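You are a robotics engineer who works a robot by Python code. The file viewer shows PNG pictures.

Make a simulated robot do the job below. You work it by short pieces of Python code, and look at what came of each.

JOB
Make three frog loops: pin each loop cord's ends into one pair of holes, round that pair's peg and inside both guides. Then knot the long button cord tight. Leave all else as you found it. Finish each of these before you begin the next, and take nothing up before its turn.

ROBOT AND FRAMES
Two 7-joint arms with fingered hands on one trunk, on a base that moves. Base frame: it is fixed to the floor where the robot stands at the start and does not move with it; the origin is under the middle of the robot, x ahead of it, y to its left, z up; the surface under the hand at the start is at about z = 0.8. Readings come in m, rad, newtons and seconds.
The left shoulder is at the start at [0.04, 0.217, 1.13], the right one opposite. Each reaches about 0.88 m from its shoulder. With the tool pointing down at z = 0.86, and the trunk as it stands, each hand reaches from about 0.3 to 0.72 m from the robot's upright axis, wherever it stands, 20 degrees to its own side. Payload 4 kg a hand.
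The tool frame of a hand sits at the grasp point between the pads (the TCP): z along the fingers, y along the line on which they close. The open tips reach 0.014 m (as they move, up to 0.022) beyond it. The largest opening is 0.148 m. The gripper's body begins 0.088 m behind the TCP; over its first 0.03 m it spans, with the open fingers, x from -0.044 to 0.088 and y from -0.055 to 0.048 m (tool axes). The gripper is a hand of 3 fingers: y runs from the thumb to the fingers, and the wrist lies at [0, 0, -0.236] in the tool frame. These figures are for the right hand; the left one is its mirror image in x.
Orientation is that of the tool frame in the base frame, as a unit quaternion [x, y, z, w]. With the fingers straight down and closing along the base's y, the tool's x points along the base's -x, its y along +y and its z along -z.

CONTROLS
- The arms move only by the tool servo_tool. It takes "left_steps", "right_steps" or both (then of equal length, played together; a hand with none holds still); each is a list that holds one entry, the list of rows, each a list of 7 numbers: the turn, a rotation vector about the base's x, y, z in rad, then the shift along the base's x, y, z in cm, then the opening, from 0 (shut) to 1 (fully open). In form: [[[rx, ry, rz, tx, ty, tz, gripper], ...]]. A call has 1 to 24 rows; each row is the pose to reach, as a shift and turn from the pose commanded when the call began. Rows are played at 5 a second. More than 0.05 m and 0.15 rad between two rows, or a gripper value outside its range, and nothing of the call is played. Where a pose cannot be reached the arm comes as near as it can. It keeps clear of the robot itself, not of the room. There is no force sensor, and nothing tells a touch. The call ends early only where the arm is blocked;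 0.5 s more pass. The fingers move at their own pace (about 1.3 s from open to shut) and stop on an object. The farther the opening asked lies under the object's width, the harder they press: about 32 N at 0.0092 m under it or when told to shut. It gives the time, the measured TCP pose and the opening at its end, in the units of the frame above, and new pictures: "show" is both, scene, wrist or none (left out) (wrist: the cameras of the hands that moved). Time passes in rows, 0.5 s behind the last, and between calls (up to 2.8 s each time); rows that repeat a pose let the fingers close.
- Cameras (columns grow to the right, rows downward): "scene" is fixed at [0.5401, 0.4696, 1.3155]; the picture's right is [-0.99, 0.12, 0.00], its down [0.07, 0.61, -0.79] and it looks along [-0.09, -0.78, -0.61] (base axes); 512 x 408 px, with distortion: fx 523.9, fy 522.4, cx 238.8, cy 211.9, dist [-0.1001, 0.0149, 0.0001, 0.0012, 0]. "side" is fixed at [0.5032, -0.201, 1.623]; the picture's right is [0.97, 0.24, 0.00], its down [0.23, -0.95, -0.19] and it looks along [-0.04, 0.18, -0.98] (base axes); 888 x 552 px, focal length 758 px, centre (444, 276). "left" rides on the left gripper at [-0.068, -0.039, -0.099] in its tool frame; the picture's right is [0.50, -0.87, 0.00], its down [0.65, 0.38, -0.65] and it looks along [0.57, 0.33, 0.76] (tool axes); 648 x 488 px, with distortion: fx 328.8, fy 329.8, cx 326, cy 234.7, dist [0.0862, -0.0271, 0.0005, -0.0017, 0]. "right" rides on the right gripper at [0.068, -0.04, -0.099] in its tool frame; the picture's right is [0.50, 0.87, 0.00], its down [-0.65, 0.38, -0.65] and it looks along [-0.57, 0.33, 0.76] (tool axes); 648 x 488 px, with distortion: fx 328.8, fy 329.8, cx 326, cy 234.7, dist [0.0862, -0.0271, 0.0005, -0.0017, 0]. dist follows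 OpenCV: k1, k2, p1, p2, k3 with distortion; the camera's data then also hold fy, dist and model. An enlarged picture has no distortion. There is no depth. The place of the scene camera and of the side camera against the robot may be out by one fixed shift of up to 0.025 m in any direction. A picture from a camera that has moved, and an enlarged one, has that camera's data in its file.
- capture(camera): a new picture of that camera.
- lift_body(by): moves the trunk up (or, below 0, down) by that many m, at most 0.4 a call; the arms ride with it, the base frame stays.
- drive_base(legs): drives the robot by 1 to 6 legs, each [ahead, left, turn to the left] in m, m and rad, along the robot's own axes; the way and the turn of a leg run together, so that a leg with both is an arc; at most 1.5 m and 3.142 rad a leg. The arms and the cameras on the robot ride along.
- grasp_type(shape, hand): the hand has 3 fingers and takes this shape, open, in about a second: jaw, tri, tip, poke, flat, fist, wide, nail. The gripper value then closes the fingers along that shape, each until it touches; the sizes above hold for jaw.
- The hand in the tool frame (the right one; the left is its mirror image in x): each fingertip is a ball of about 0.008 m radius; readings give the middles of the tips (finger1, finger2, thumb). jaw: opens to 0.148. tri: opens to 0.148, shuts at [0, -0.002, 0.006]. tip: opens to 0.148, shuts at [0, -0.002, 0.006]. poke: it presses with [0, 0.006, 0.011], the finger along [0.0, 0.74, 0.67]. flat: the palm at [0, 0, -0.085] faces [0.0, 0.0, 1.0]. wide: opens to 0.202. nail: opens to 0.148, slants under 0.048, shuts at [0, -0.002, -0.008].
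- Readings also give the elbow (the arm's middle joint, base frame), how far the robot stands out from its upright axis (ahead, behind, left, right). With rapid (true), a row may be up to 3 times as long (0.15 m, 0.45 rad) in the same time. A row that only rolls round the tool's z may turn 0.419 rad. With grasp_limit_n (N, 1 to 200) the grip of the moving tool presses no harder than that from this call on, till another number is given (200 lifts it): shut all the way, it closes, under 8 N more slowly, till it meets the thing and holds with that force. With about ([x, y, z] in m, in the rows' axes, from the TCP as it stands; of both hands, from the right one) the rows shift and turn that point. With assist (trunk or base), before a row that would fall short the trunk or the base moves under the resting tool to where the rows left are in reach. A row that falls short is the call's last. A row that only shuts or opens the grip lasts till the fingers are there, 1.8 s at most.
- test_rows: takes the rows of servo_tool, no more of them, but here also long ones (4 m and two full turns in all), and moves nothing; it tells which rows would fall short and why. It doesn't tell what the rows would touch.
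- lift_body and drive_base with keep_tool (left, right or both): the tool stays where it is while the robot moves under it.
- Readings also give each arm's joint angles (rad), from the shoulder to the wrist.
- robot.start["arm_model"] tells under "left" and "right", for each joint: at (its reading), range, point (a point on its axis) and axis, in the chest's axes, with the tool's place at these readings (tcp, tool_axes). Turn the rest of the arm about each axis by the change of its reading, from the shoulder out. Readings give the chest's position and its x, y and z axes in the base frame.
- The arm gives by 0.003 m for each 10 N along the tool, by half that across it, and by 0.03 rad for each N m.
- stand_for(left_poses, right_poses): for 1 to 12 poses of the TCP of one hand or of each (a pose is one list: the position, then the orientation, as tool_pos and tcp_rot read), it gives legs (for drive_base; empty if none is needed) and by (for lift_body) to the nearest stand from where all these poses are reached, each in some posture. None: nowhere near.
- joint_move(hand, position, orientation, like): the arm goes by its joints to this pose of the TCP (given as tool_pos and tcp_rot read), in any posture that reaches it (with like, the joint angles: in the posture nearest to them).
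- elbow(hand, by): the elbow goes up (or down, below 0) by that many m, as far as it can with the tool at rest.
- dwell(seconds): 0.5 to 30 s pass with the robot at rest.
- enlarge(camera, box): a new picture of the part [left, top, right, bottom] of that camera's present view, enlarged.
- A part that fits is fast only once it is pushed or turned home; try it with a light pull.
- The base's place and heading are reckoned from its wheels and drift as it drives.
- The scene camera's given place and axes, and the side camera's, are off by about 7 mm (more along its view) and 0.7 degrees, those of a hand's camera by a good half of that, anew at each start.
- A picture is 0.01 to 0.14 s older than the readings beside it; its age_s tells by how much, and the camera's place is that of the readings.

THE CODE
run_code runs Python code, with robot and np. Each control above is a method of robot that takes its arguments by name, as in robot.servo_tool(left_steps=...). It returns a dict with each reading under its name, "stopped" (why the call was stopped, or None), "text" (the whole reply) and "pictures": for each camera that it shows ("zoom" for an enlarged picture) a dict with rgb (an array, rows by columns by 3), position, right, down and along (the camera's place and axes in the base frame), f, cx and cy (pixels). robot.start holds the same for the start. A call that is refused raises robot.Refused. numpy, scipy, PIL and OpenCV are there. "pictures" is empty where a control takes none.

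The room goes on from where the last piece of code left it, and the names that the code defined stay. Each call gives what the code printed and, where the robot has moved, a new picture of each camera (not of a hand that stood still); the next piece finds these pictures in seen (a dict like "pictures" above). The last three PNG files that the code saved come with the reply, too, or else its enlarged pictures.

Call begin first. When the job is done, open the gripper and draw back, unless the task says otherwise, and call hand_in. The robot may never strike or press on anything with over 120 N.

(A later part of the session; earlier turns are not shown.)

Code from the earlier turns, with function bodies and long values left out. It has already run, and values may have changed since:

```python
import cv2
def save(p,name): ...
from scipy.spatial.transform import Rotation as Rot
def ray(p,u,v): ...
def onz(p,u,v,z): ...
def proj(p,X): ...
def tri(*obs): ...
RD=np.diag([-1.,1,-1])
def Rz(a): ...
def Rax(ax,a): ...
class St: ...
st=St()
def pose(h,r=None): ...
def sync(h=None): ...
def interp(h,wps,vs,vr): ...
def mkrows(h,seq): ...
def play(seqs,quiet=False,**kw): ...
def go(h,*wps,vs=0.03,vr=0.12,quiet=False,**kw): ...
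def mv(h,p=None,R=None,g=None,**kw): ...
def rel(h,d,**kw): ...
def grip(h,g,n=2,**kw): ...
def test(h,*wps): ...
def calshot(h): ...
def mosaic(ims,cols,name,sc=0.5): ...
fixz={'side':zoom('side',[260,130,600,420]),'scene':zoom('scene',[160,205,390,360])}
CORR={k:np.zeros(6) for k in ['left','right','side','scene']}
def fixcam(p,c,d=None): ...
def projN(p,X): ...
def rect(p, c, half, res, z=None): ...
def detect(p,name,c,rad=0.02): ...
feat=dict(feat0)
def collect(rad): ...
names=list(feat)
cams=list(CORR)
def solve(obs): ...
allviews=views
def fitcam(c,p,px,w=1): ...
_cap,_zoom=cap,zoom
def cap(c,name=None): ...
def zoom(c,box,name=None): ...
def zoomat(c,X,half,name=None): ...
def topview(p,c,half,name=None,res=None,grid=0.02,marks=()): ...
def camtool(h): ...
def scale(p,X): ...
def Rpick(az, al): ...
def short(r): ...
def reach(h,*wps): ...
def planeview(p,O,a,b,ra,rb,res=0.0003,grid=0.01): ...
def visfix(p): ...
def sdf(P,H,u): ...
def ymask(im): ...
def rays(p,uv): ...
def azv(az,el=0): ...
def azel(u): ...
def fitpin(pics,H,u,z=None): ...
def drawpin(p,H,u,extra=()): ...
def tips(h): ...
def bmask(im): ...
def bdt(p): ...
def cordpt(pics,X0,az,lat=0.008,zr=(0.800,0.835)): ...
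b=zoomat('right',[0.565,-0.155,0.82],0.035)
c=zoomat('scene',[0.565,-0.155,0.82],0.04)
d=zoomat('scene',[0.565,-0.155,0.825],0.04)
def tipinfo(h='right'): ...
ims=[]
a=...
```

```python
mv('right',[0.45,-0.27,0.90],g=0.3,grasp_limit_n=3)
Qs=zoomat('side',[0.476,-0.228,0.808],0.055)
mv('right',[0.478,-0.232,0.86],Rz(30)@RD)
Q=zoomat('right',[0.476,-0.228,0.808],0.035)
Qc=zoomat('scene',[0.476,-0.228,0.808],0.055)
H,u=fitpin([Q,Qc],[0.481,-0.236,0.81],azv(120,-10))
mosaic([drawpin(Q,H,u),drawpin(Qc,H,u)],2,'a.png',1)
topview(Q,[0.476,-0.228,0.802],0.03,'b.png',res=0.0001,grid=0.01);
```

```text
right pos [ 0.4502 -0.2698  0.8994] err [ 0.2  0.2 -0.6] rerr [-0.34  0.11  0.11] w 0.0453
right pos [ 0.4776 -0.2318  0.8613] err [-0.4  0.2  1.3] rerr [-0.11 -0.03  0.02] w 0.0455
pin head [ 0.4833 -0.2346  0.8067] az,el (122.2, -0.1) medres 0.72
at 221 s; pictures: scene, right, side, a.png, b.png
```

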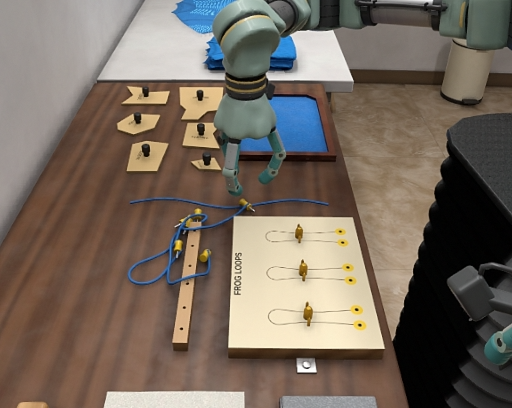

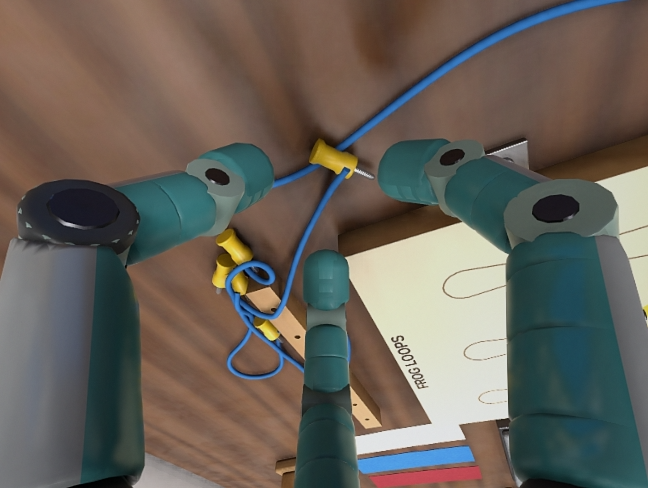

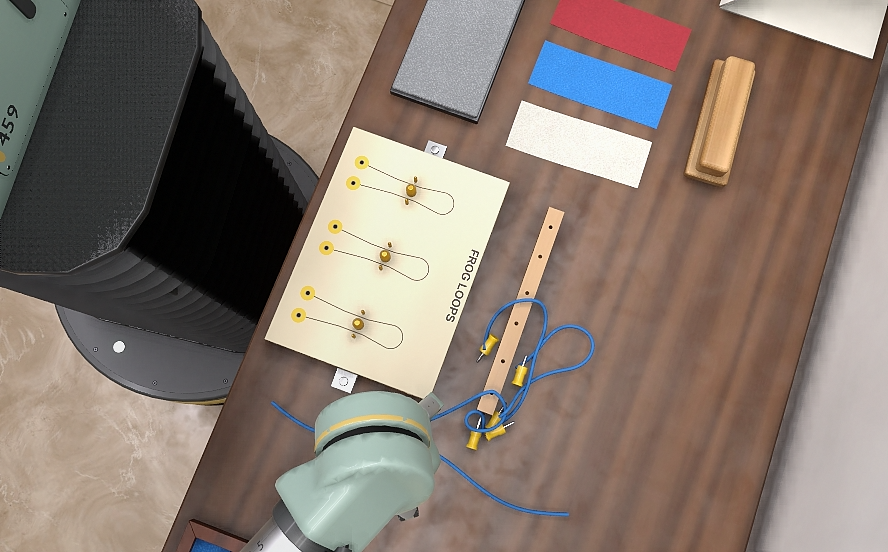

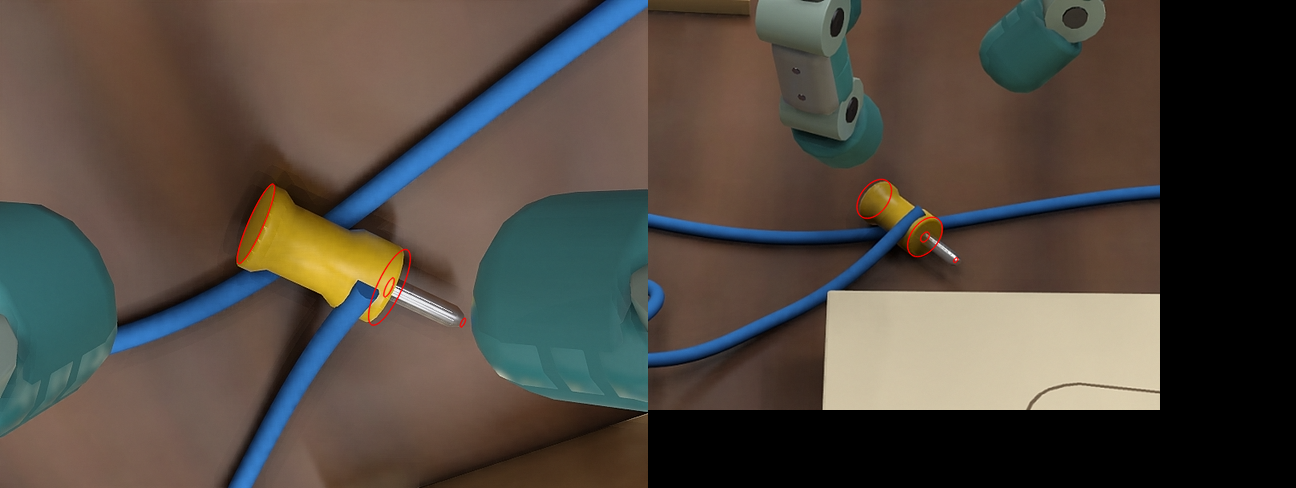

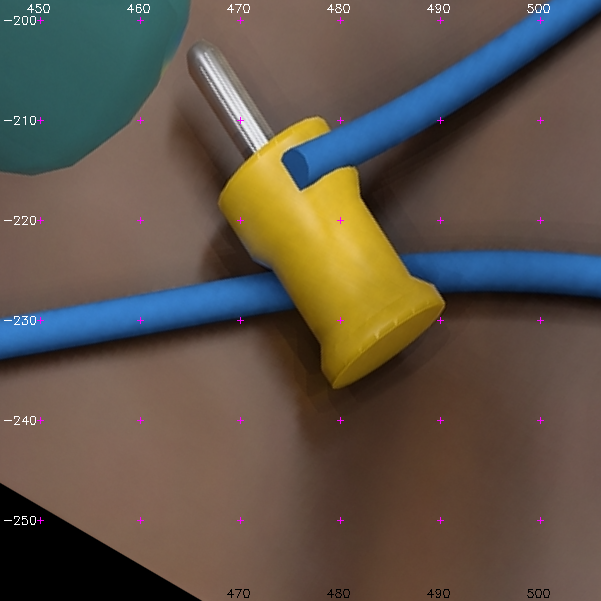

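```python
PROF=np.array([[0,0],[0,5.6],[0.4,6],[2.0,6],[4.0,5.0],[12.5,5.0],[14.3,6],[19.6,6],[20,5.6],[20,0]])*1e-3
def drawpin(p,H,u,extra=()):
    im=np.asarray(p['rgb']).astype(np.uint8).copy(); e1=np.cross(u,[0.1,0.2,1.]); e1/=np.linalg.norm(e1); e2=np.cross(u,e1); a=np.linspace(0,2*np.pi,40)[:,None]
    for s,r in [(0,6),(20,6),(20,1.5),(34,0.7)]:
        cv2.polylines(im,[np.round(projN(p,H+u*s*1e-3+r*1e-3*(np.cos(a)*e1+np.sin(a)*e2))*16).astype(np.int32)],True,(255,0,0),1,cv2.LINE_AA,4)
    for X in extra: cv2.drawMarker(im,tuple(np.round(projN(p,X)[0]).astype(int).tolist()),(0,255,0),cv2.MARKER_CROSS,12,1)
    return im
def sdf(P,H,u):
    d=P-H; s=d@u; r=np.sqrt(np.maximum((d*d).sum(-1)-s*s,0)); Q=np.stack([s,r],-1); best=np.full(s.shape,9.)
    for a,b in zip(PROF[:-1],PROF[1:]):
        t=np.clip(((Q-a)@(b-a))/((b-a)@(b-a)),0,1); best=np.minimum(best,np.linalg.norm(Q-a-t[...,None]*(b-a),axis=-1))
    ins=(s>0)&(s<PROF[-1,0])&(r<np.interp(s,PROF[1:-1,0],PROF[1:-1,1]))
    return np.where(ins,-best,best)
H,u=fitpin([Q,Qc,Qs],[0.481,-0.236,0.81],azv(120,-10))
H_,u_=fitpin([Qc,Qs],H,u)
H2_,u2_=fitpin([Q],H,u)
mosaic([drawpin(Q,H,u),drawpin(Qc,H,u),drawpin(Qs,H,u),(ymask(Q['rgb'])[0][...,None]*np.array([255,255,0])).astype(np.uint8)],2,'a.png',1)
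```

```text
pin head [ 0.4827 -0.2343  0.8084] az,el (121.9, -5.9) medres 0.37
pin head [ 0.4827 -0.2342  0.807 ] az,el (122.4, -7.0) medres 0.21
pin head [ 0.4814 -0.237   0.8134] az,el (120.3, -5.4) medres 0.18
at 221 s; pictures: a.png
```

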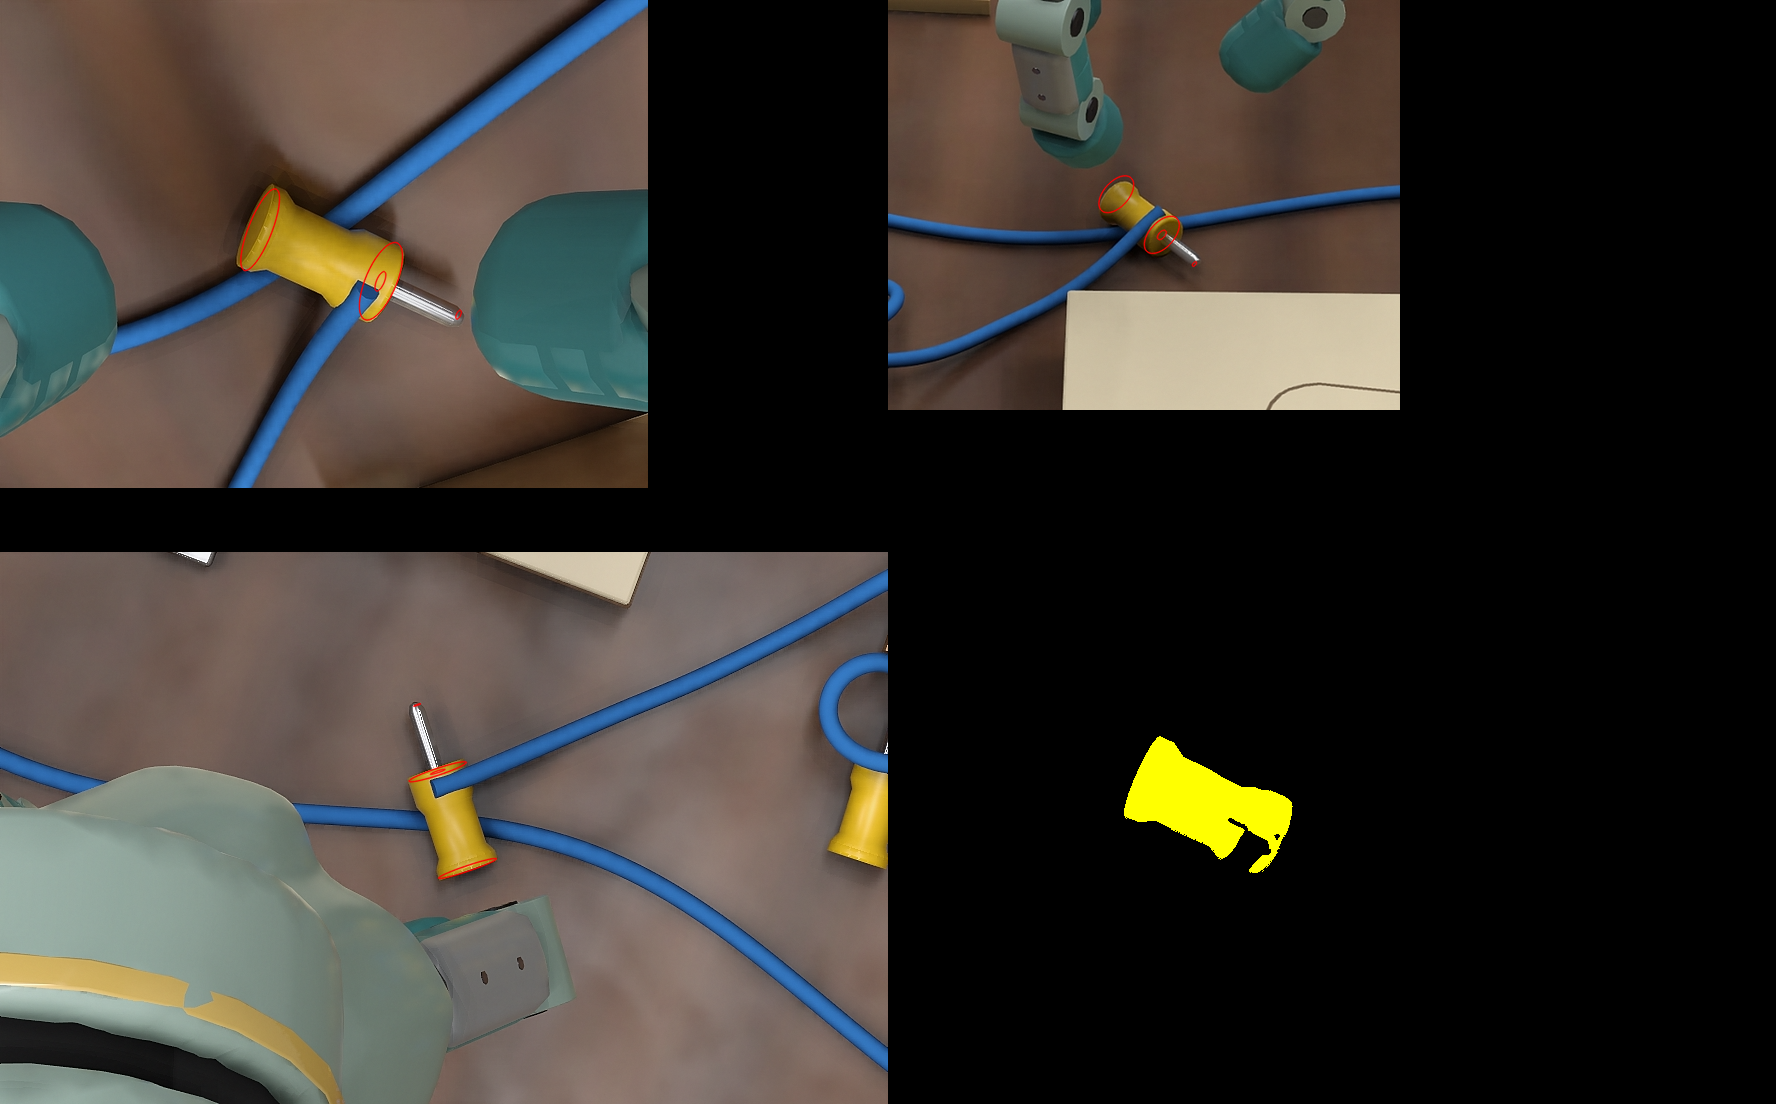

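```python
H=np.array([0.4825,-0.2345,0.8085]); u=azv(122)
T=H+u*0.001
mv('right',[T[0],T[1],0.835],Rz(32)@RD,g=0.17)
mv('right',[T[0],T[1],0.819],vs=0.008)
a=zoomat('right',H+u*0.011,0.035)
grip('right',0.0,n=8,grasp_limit_n=3)
b=zoomat('right',H+u*0.011,0.035)
rel('right',[0,0,0.015],vs=0.005); print(*tipinfo())
c=zoomat('scene',H+u*0.011+[0,0,0.01],0.05)
d=zoomat('right',H+u*0.011+[0,0,0.015],0.035)
mosaic([a['rgb'],b['rgb'],c['rgb'],d['rgb']],2,'a.png',1)
```

```text
right pos [ 0.479  -0.2328  0.8361] err [-2.9701  0.852   1.1   ] rerr [-0.14  0.08  0.05] w 0.0295
right pos [ 0.4824 -0.2346  0.8186] err [ 0.4299 -0.948  -0.4   ] rerr [-0.14  0.08  0.05] w 0.0247
right pos [ 0.4823 -0.2349  0.8187] err [ 0.3299 -1.248  -0.3   ] rerr [-0.14  0.08  0.05] w 0.0027
tips [[0.0077, 0.0043, 0.006], [-0.0077, 0.0046, 0.0062], [0.0001, -0.0084, 0.0052]]
right pos [ 0.4826 -0.2333  0.8323] err [ 0.6299  0.352  -1.7   ] rerr [-0.14  0.08  0.05] w 0.0
r [7.9 7.7 5.7] z [6.  6.  6.7] w 0.0
at 229 s; pictures: scene, right, side, a.png
```

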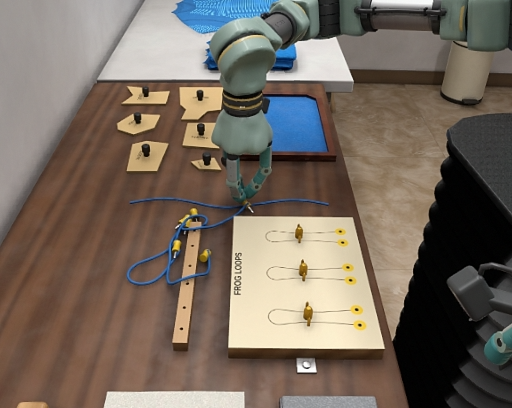

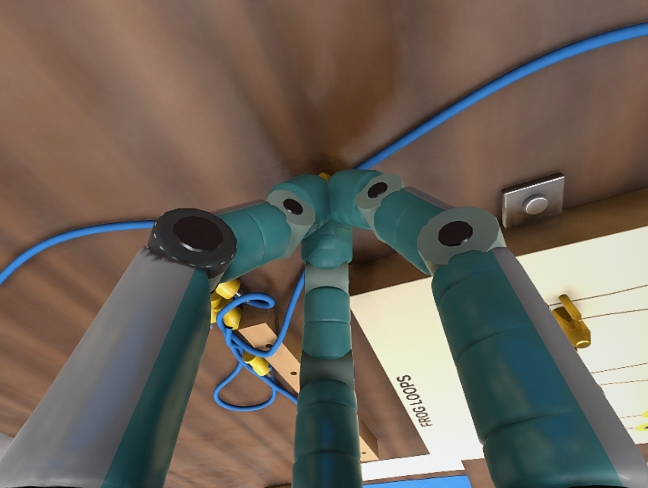

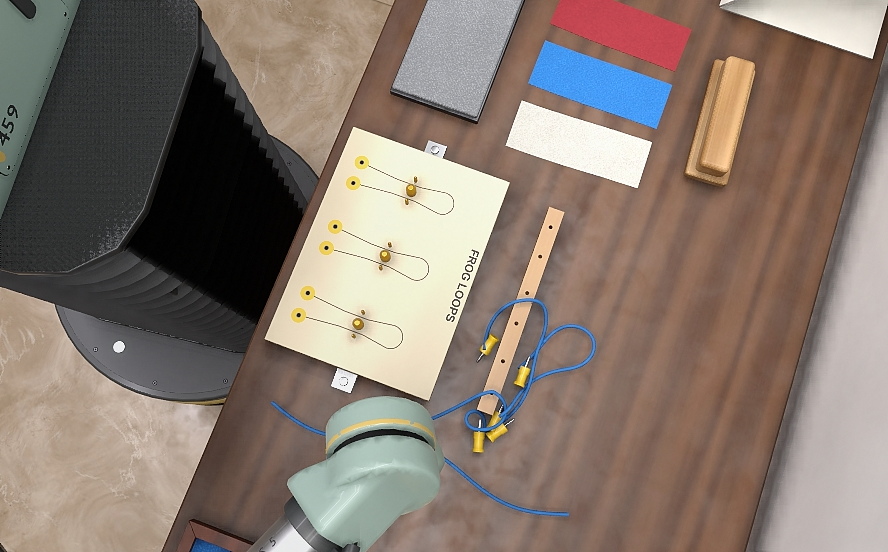

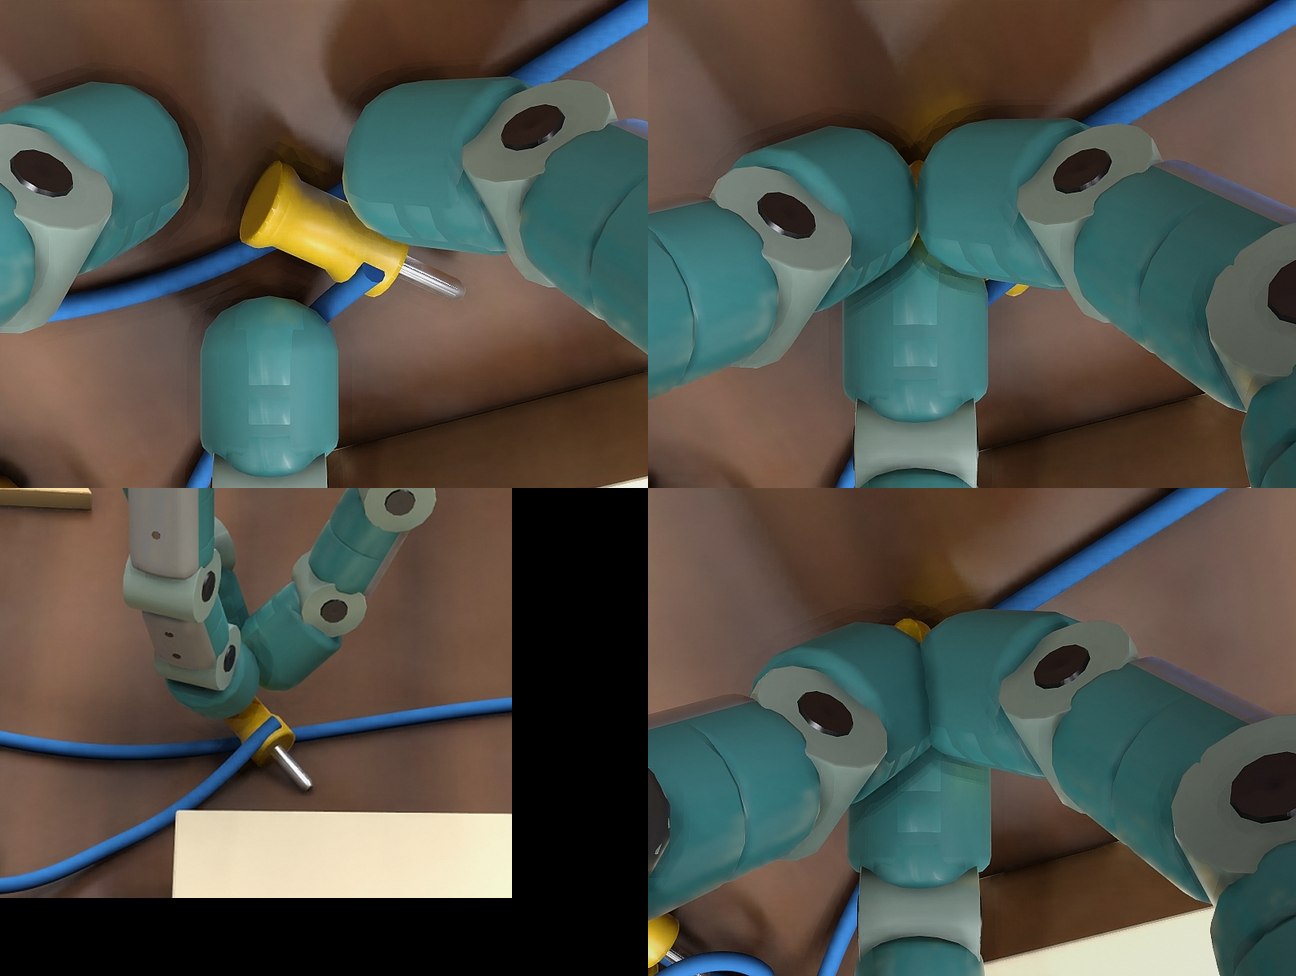

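```python
grip('right',0.15,n=2,quiet=True,grasp_limit_n=200)
mv('right',[0.48,-0.23,0.93],g=1.0)
def lookpose(h,target,camaz,camel,dist,roll=0):
    # tool pose whose camera sits at azimuth camaz / elevation camel from target and looks at it (image upright-ish + roll)
    c,al=camtool(h); s=1 if h=='right' else -1
    Rc_t=np.array([[0.5,0.866*s,0],[-0.655*s,0.379,-0.654],[-0.566*s,0.327,0.757]]).T
    if h=='left': Rc_t[:,0]=[0.5,-0.866,0]
    d=-azv(camaz,camel); rt=np.cross(d,[0,0,1.]); rt/=np.linalg.norm(rt); rt=-rt; dn=np.cross(d,rt)
    Rc=Rax(d,roll)@np.c_[rt,dn,d]; R=Rot.from_matrix(Rc@Rc_t.T).as_matrix()
    return np.array(target)-d*dist-R@c,R
B0=np.array([0.36,-0.03,0.822])
plan={'right':[(-100,80,0.26,0),(-20,80,0.26,0),(-130,70,0.27,0),(-60,28,0.34,0),(-20,25,0.34,0),(-90,50,0.3,35),(-40,50,0.3,-35)],
      'left':[(100,80,0.26,0),(20,80,0.26,0),(-30,80,0.27,0),(60,28,0.34,0),(10,25,0.34,0),(60,50,0.3,-35),(20,50,0.3,35)]}
for h in plan:
    for a in plan[h]:
        p,R=lookpose(h,B0,*a); print(h,a,p,'toolz',R[:,2],reach(h,(p,R))[:120])
```

```text
tips [[0.0166, 0.0096, 0.0059], [-0.0162, 0.0101, 0.0057], [-0.0001, -0.0185, 0.0055]]
right pos [ 0.4791 -0.2306  0.9292] err [-0.9 -0.6 -0.8] rerr [-0.14  0.08  0.05] w 0.1274
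right (-100, 80, 0.26, 0) [ 0.3545 -0.0576  0.9526] toolz [-0.0891 -0.5046 -0.8588] every row is in reach
right (-20, 80, 0.26, 0) [ 0.3862 -0.0402  0.9526] toolz [ 0.4814 -0.1754 -0.8588] every row is in reach
right (-130, 70, 0.27, 0) [ 0.3249 -0.0708  0.9551] toolz [-0.2286 -0.2722 -0.9347] every row is in reach
right (-60, 28, 0.34, 0) [ 0.4549 -0.1956  0.9178] toolz [-0.1808  0.3128 -0.9325] every row is in reach
right (-20, 25, 0.34, 0) [ 0.5436 -0.0975  0.9077] toolz [-0.3849  0.1399 -0.9123] every row is in reach
right (-90, 50, 0.3, 35) [ 0.3566 -0.1444  0.9525] toolz [-0.3751  0.0763 -0.9238] every row is in reach
right (-40, 50, 0.3, -35) [ 0.4496 -0.1021  0.952 ] toolz [ 0.1826  0.3361 -0.924 ] every row is in reach
left (100, 80, 0.26, 0) [ 0.3545 -0.0024  0.9526] toolz [-0.0891  0.5046 -0.8588] every row is in reach
left (20, 80, 0.26, 0) [ 0.3862 -0.0198  0.9526] toolz [ 0.4814  0.1754 -0.8588] every row is in reach
left (-30, 80, 0.27, 0) [ 0.3862 -0.0444  0.9625] toolz [ 0.4438 -0.256  -0.8588] every row is in reach
left (60, 28, 0.34, 0) [0.4549 0.1356 0.9178] toolz [-0.1808 -0.3128 -0.9325] every row is in reach
left (10, 25, 0.34, 0) [0.5525 0.0046 0.9077] toolz [-0.4034 -0.071  -0.9123] every row is in reach
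left (60, 50, 0.3, -35) [0.4143 0.0708 0.9525] toolz [-0.363   0.1215 -0.9238] every row is in reach
left (20, 50, 0.3, 35) [0.4688 0.0071 0.952 ] toolz [ 0.0567 -0.3783 -0.924 ] every row is in reach
at 233 s; pictures: scene, right, side
```

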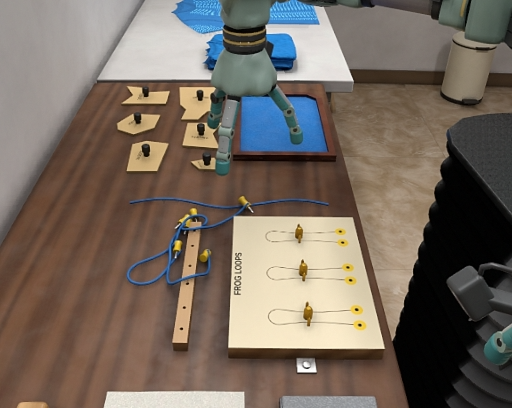

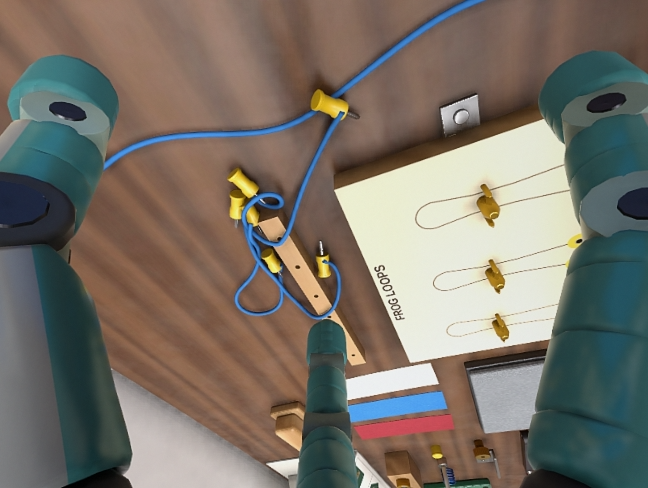

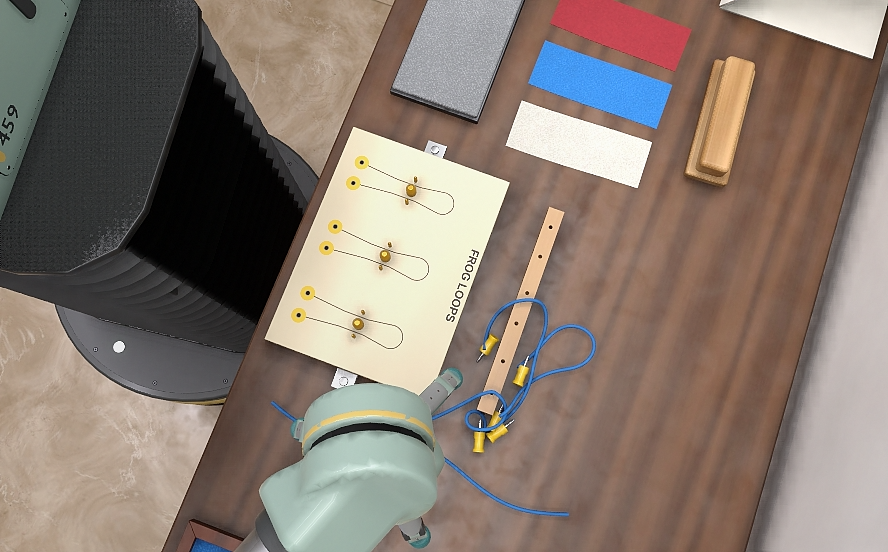

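```python
CAL2=[]
for h in ['right','left']:
    for a in plan[h]:
        p,R=lookpose(h,B0,*a); p=p+[0,0,0.01]
        mv(h,p,R,quiet=True); grip(h,1.0,n=1,quiet=True)
        CAL2.append(dict(cam=h,pic=_cap(h),pose=pose(h),cmd=st.cmd[h]))
    mv(h,[0.42,-0.30,1.0] if h=='right' else [0.33,0.33,1.0],RD)
views=allviews[:20]+[(c['cam'],c['pic']) for c in CAL2]
old={n:feat[n].copy() for n in names}; oldC={c:CORR[c].copy() for c in cams}
obs=collect(0.014); solve(obs)
for c in ('side','scene'): CORR[c]=oldC[c]
for c in cams: print(c,np.degrees(CORR[c][:3]),CORR[c][3:]*1000)
for n in names: print(n,feat[n],(feat[n]-old[n])*1000)
print([sum(o[0]==i for o in obs) for i in range(len(views))])
for h in ('right','left'): print(h,np.mean([c['pose'][0]-c['cmd'][0] for c in CAL2 if c['cam']==h],0)*1000)
```

```text
tips [[0.071, 0.0419, 0.006], [-0.0713, 0.0414, 0.006], [-0.0005, -0.0823, 0.0051]]
tips [[0.071, 0.0419, 0.006], [-0.0713, 0.0414, 0.006], [-0.0005, -0.0823, 0.0051]]
tips [[0.071, 0.0419, 0.006], [-0.0713, 0.0414, 0.006], [-0.0005, -0.0823, 0.0051]]
tips [[0.071, 0.0419, 0.006], [-0.0713, 0.0414, 0.006], [-0.0005, -0.0823, 0.0051]]
tips [[0.071, 0.0419, 0.006], [-0.0713, 0.0414, 0.006], [-0.0005, -0.0823, 0.0051]]
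tips [[0.071, 0.0419, 0.006], [-0.0713, 0.0414, 0.006], [-0.0005, -0.0823, 0.0051]]
tips [[0.071, 0.0419, 0.006], [-0.0713, 0.0414, 0.006], [-0.0005, -0.0823, 0.0051]]
right pos [ 0.4203 -0.3008  0.9985] err [ 0.3 -0.8 -1.5] rerr [-0.34  0.    0.23] w 0.1457
tips [[-0.0704, 0.0411, 0.006], [0.0711, 0.0415, 0.007], [0.0, -0.0824, 0.0055]]
tips [[-0.0704, 0.0411, 0.006], [0.0711, 0.0415, 0.007], [0.0, -0.0824, 0.0055]]
tips [[-0.0704, 0.0411, 0.006], [0.0711, 0.0415, 0.007], [0.0, -0.0824, 0.0055]]
tips [[-0.0704, 0.0411, 0.006], [0.0711, 0.0415, 0.007], [0.0, -0.0824, 0.0055]]
tips [[-0.0704, 0.0411, 0.006], [0.0711, 0.0415, 0.007], [0.0, -0.0824, 0.0055]]
tips [[-0.0704, 0.0411, 0.006], [0.0711, 0.0415, 0.007], [0.0, -0.0824, 0.0055]]
tips [[-0.0704, 0.0411, 0.006], [0.0711, 0.0415, 0.007], [0.0, -0.0824, 0.0055]]
left pos [0.33   0.3309 0.9998] err [ 0.   0.9 -0.2] rerr [-0.23 -0.23 -0.  ] w 0.1479
n 244 rms 0.20508457718414663 med 0.1231807342695864 Vstd [0.0008 0.0008 0.0007 0.0004 0.0003 0.0004]
left [-0.0127 -0.1735  0.0978] [-3.3948  2.3556 -2.0933]
right [ 0.1316 -0.0994  0.2668] [0.1169 1.321  4.4322]
side [0.4149 0.4773 0.2239] [ 14.5215  -0.1259 -17.3144]
scene [ 0.3179 -0.7827 -0.4546] [-18.7819  -7.5632 -21.7389]
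h1 [0.3651 0.0643 0.8227] [ 0.2866 -0.3185  0.923 ]
h2 [0.3619 0.0385 0.8227] [ 0.2587 -0.284   0.9232]
h3 [ 0.3554 -0.0151  0.8228] [ 0.2079 -0.2001  0.9428]
h4 [ 0.3522 -0.0408  0.8227] [ 0.175  -0.1722  0.9537]
h5 [ 0.3456 -0.0945  0.8227] [ 0.1393 -0.0852  0.9605]
h6 [ 0.3425 -0.1203  0.8227] [ 0.1253 -0.0396  0.9921]
r1 [0.5891 0.0417 0.8179] [ 0.0301 -0.3821  0.7561]
r2 [0.5847 0.006  0.8178] [-0.0088 -0.3583  0.7745]
r3 [ 0.5793 -0.0377  0.8179] [-0.0552 -0.3207  0.8167]
r4 [ 0.5749 -0.0734  0.8179] [-0.0854 -0.2889  0.8139]
r5 [ 0.5696 -0.1171  0.8179] [-0.1234 -0.2466  0.8361]
r6 [ 0.5652 -0.1527  0.8179] [-0.1451 -0.2131  0.8353]
[6, 6, 7, 9, 10, 6, 8, 10, 6, 6, 11, 6, 10, 5, 6, 6, 11, 10, 6, 11, 5, 6, 10, 3, 4, 8, 6, 6, 6, 7, 7, 8, 6, 6]
right [-0.0911  0.2023 -0.0289]
left [-0.1028  0.2575 -0.3317]
at 296 s; pictures: scene, right, side
```

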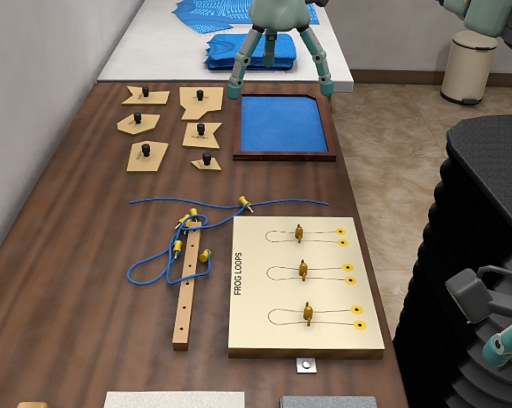

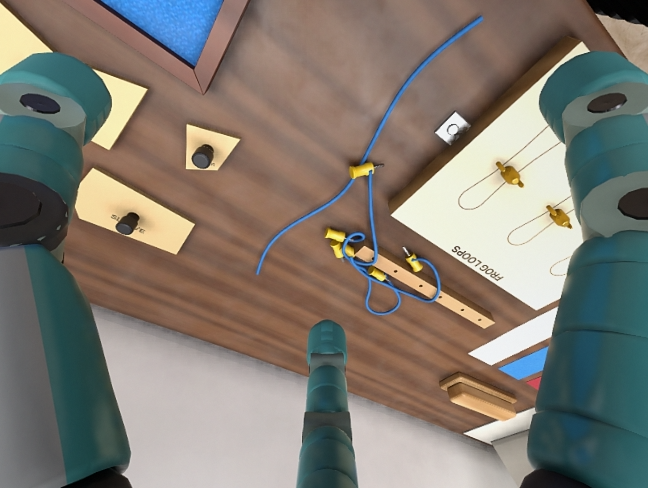

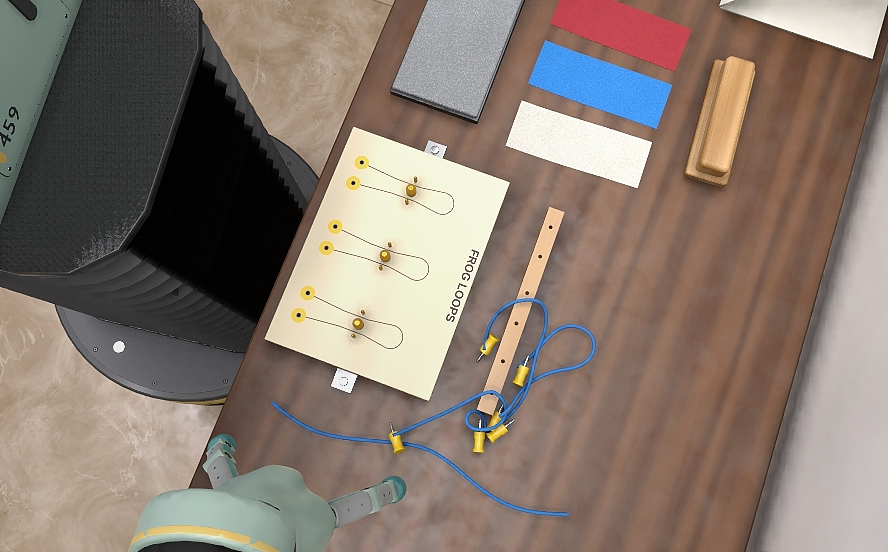

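```python
for c in ['side','scene']:
    q=fixcam(fixz[c],c); px={}
    for n in names:
        d=detect(q,n,feat[n],0.014)
        if d: px[n]=d[0]
    fitcam(c,fixz[c],px,3)
ZT=0.801; ZB=0.8227
def grip(h,g,n=2,**kw):
    p,R=st.cmd[h]; kw.setdefault('quiet',True); return play({h:[(p,R,g)]*n},**kw)
def W(w): return w/0.148
Qs=zoomat('side',[0.476,-0.228,0.808],0.055); Qc=zoomat('scene',[0.476,-0.228,0.808],0.055)
H,u=fitpin([Qc,Qs],[0.481,-0.236,0.81],azv(110,-10))
az=azel(u)[0]; T=H+azv(az)*0.000
mv('right',[T[0],T[1],0.86],Rz(az-90)@RD,g=W(0.025))
mv('right',[T[0],T[1],0.835],vs=0.015)
mv('right',[T[0],T[1],0.8175],vs=0.008)
ims=[zoomat('right',H+u*0.011,0.03)['rgb']]; print(*tipinfo())
for w in (0.018,0.014,0.010):
    grip('right',W(w),n=4); print(w,*tipinfo())
    ims.append(zoomat('right',H+u*0.011,0.03)['rgb'])
ims.append(zoomat('scene',H+u*0.011,0.04)['rgb'])
rel('right',[0,0,0.012],vs=0.004); print(*tipinfo())
ims.append(zoomat('scene',H+u*0.011,0.04)['rgb'])
mosaic(ims,3,'a.png',0.9)
```

```text
side [0.359  0.5431 0.2716] [ 13.5235  -0.863  -17.451 ] 0.07893156473841145 12
scene [ 0.3386 -0.6955 -0.4702] [-19.9888  -8.0249 -21.2856] 0.03639166612890676 11
pin head [ 0.4839 -0.2354  0.8143] az,el (123.8, -22.2) medres 0.22
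right pos [ 0.4844 -0.2345  0.8615] err [0.5436 0.8587 1.5   ] rerr [-0.41 -0.24 -0.08] w 0.0428
right pos [ 0.484  -0.2338  0.8344] err [ 0.1436  1.5587 -0.6   ] rerr [-0.33 -0.1  -0.19] w 0.0236
right pos [ 0.4834 -0.2366  0.8179] err [-0.4564 -1.2413  0.4   ] rerr [-0.22 -0.07 -0.19] w 0.0235
r [19.8 20.4 20. ] z [5.9 5.8 6.8] w 0.0235
0.018 r [17.3 16.9 17.3] z [5.8 6.4 5.9] w 0.0177
0.014 r [15.6 14.6 14.9] z [5.9 6.6 5.7] w 0.0144
0.01 r [10.4 10.5  9.6] z [4.7 4.  3.9] w 0.011
right pos [ 0.4841 -0.2353  0.8286] err [ 0.2436  0.0587 -0.9   ] rerr [-0.3  -0.21 -0.19] w 0.0101
r [12.5 13.1 13. ] z [5.  6.1 5.5] w 0.0101
at 308 s; pictures: scene, right, side, a.png
```

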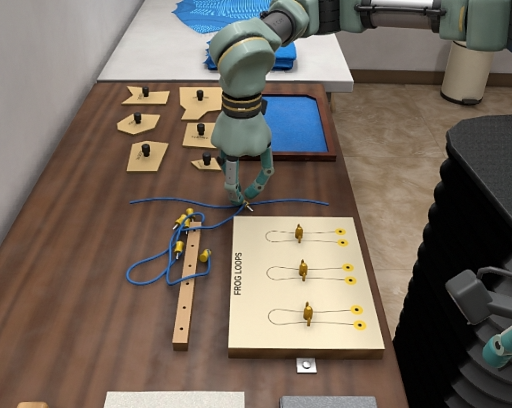

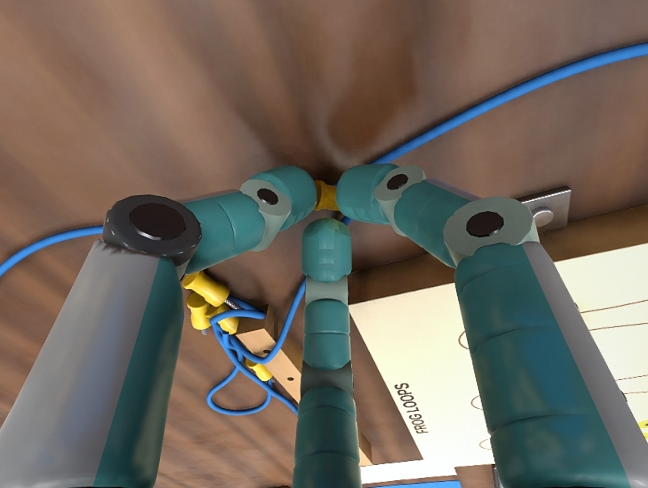

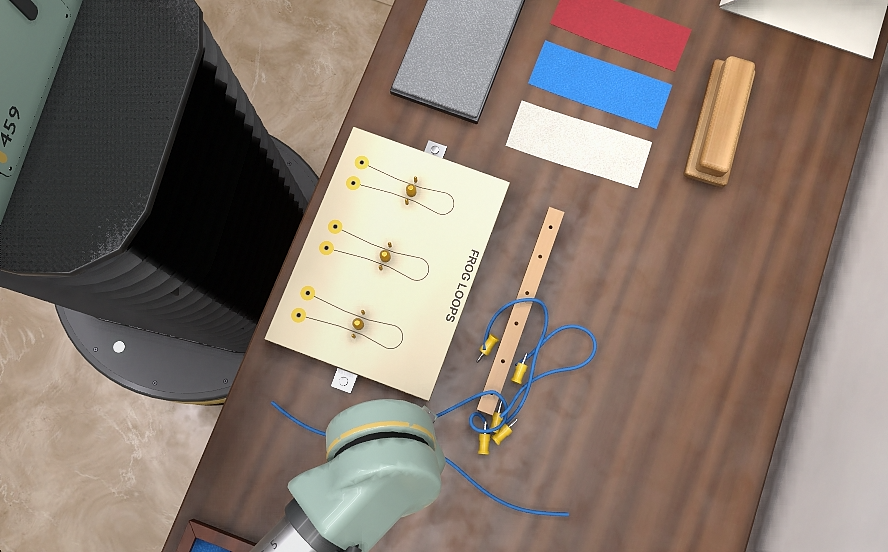

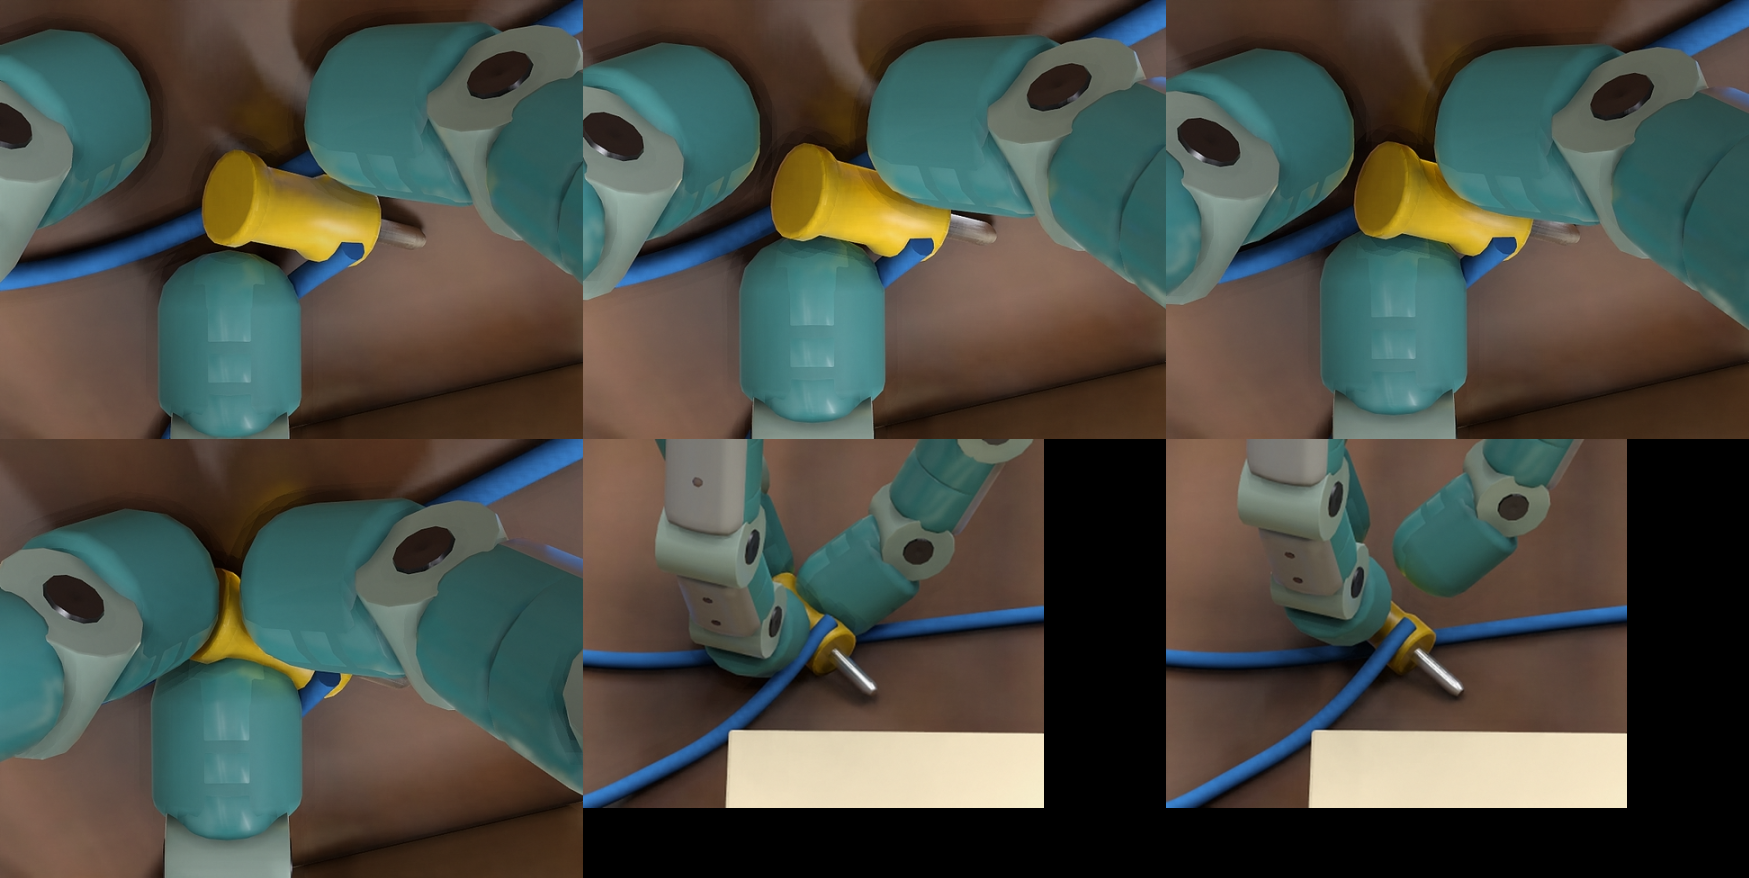

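```python
rel('right',[0,0,0.03])
def fmt(h='right'):
    t=np.array(st.r[h+'_fingertips']); return 'r %s z %s w %.1f'%((np.hypot(t[:,0],t[:,1])*1000).round(1),(t[:,2]*1000).round(1),st.r[h+'_grip_width']*1000)
def dw(s): st.r=robot.dwell(seconds=s); return st.r
for w0,w1,lim in [(0.025,0.018,200),(0.018,0.014,200),(0.014,0.010,200),(0.025,0.010,200),(0.025,0.010,2),(0.025,0.005,2)]:
    grip('right',W(w0),n=10,grasp_limit_n=lim); t0=st.r['time']; print('from',w0,'to',w1,lim,fmt())
    p,R=st.cmd['right']; play({'right':[(p+[0,0,0.0002],R,W(w1))]},quiet=True); print('   %.1f'%(st.r['time']-t0),fmt())
    for k in range(3): dw(0.5); print('   %.1f'%(st.r['time']-t0),fmt())
```

```text
right pos [ 0.4835 -0.2349  0.8569] err [-0.3564  0.4587 -2.6   ] rerr [-0.3  -0.21 -0.19] w 0.0101
from 0.025 to 0.018 200 r [20.5 19.3 19.6] z [6.  6.2 6. ] w 24.7
   1.3 r [17.  16.  17.8] z [5.8 6.4 5.9] w 16.7
   1.8 r [17.  16.  17.8] z [5.8 6.4 5.9] w 17.8
   2.3 r [17.  16.  17.8] z [5.8 6.4 5.9] w 17.8
   2.8 r [17.  16.  17.8] z [5.8 6.4 5.9] w 17.8
from 0.018 to 0.014 200 r [17.  16.  17.8] z [5.8 6.4 5.9] w 17.8
   0.9 r [8.2 7.3 9.8] z [1.9 1.7 3.2] w 14.1
   1.4 r [14.4 14.6 15.6] z [5.4 5.9 5.6] w 13.5
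   1.9 r [14.4 14.6 15.6] z [5.4 5.9 5.6] w 13.5
   2.4 r [14.4 14.6 15.6] z [5.4 5.9 5.6] w 13.5
from 0.014 to 0.01 200 r [14.4 14.6 15.6] z [5.4 5.9 5.6] w 13.5
   0.9 r [8.2 6.8 8.9] z [2.7 3.  3. ] w 11.0
   1.4 r [13.3 13.2 13.2] z [6.4 5.8 5.5] w 9.0
   1.9 r [13.3 13.2 13.2] z [6.4 5.8 5.5] w 9.0
   2.4 r [13.3 13.2 13.2] z [6.4 5.8 5.5] w 9.0
from 0.025 to 0.01 200 r [20.9 20.8 20.7] z [5.8 6.4 6.6] w 24.5
   1.1 r [13.6 13.6 13. ] z [6.  5.9 5.5] w 10.0
   1.6 r [13.6 13.1 13. ] z [6.  6.3 5.5] w 9.7
   2.1 r [13.6 13.1 13. ] z [6.  6.3 5.5] w 9.7
   2.6 r [13.6 13.1 13. ] z [6.  6.3 5.5] w 9.7
from 0.025 to 0.01 2 r [21.1 20.3 20.5] z [5.9 5.6 5.5] w 23.9
   1.0 r [13.4 13.3 10.9] z [5.7 5.7 5.6] w 11.8
   1.5 r [13.4 13.3 13.4] z [5.7 5.7 6.2] w 11.1
   2.0 r [13.4 13.3 13.4] z [5.7 5.7 6.2] w 11.1
   2.5 r [13.4 13.3 13.4] z [5.7 5.7 6.2] w 11.1
from 0.025 to 0.005 2 r [20.9 20.6 21.4] z [5.5 5.8 5.8] w 26.0
   1.6 r [7.5 9.6 9.4] z [3.7 4.8 5. ] w 7.2
   2.2 r [10.7 11.  10.3] z [6.2 6.6 5.9] w 4.5
   2.7 r [10.7 11.  10.3] z [6.2 6.6 5.9] w 4.5
   3.2 r [10.7 11.  10.3] z [6.2 6.6 5.9] w 4.5
at 339 s; pictures: scene, right, side
```

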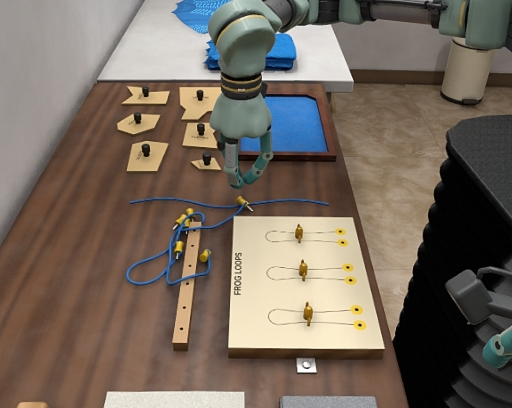

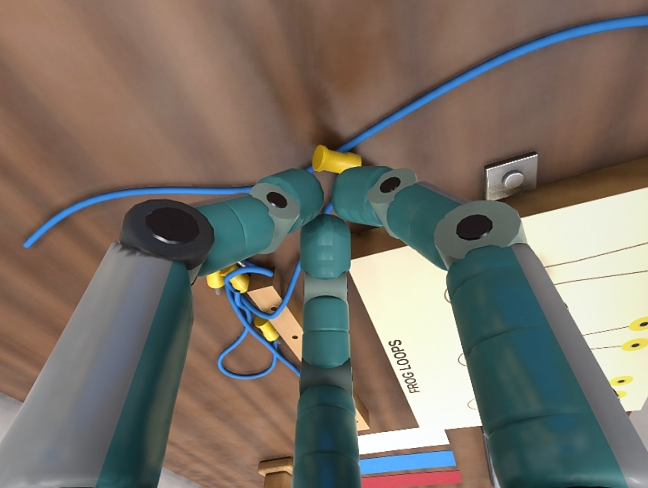

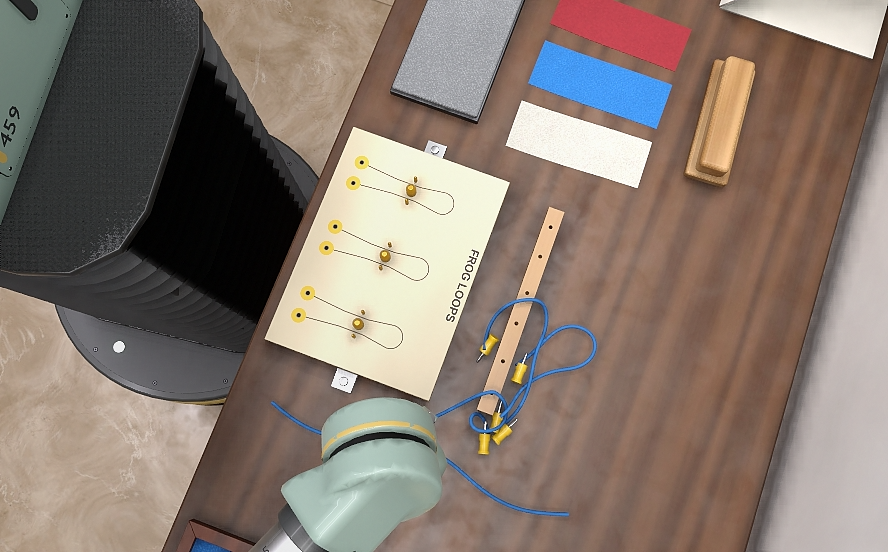

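```python
grip('right',W(0.025),n=3)
Qr=zoomat('right',[0.478,-0.228,0.808],0.035); Qc=zoomat('scene',[0.476,-0.228,0.808],0.055)
H,u=fitpin([Qc,Qr],H,u)
az=azel(u)[0]; T=H+azv(az)*0.001
mv('right',[T[0],T[1],0.835],Rz(az-90)@RD,vs=0.015)
mv('right',[T[0],T[1],0.8165],vs=0.008)
ims=[zoomat('right',H+u*0.011,0.03)['rgb']]; print(fmt())
grip('right',0,n=6,grasp_limit_n=4); print(fmt())
ims.append(zoomat('right',H+u*0.011,0.03)['rgb'])
ims.append(zoomat('scene',H+u*0.011,0.04)['rgb'])
rel('right',[0,0,0.015],vs=0.005); print(fmt())
Qc=zoomat('scene',H+u*0.011+[0,0,0.01],0.04); ims.append(Qc['rgb'])
mosaic(ims,2,'a.png',1)
```

```text
pin head [ 0.4879 -0.2361  0.8141] az,el (129.7, -20.1) medres 0.38
right pos [ 0.4875 -0.2356  0.8344] err [ 0.2501 -0.3179 -0.6   ] rerr [-0.25  0.03 -0.08] w 0.0238
right pos [ 0.4866 -0.2358  0.8162] err [-0.6499 -0.5179 -0.3   ] rerr [-0.25  0.03  0.07] w 0.024
r [20.4 20.7 20.6] z [6.2 6.4 5.2] w 24.0
r [11.4  9.6  7.8] z [5.6 5.9 5.2] w 0.9
right pos [ 0.4869 -0.235   0.8316] err [-0.3499  0.2821  0.1   ] rerr [-0.25  0.03  0.07] w 0.0009
r [11.4  9.6  7.8] z [5.6 5.9 5.2] w 0.9
at 346 s; pictures: scene, right, side, a.png
```

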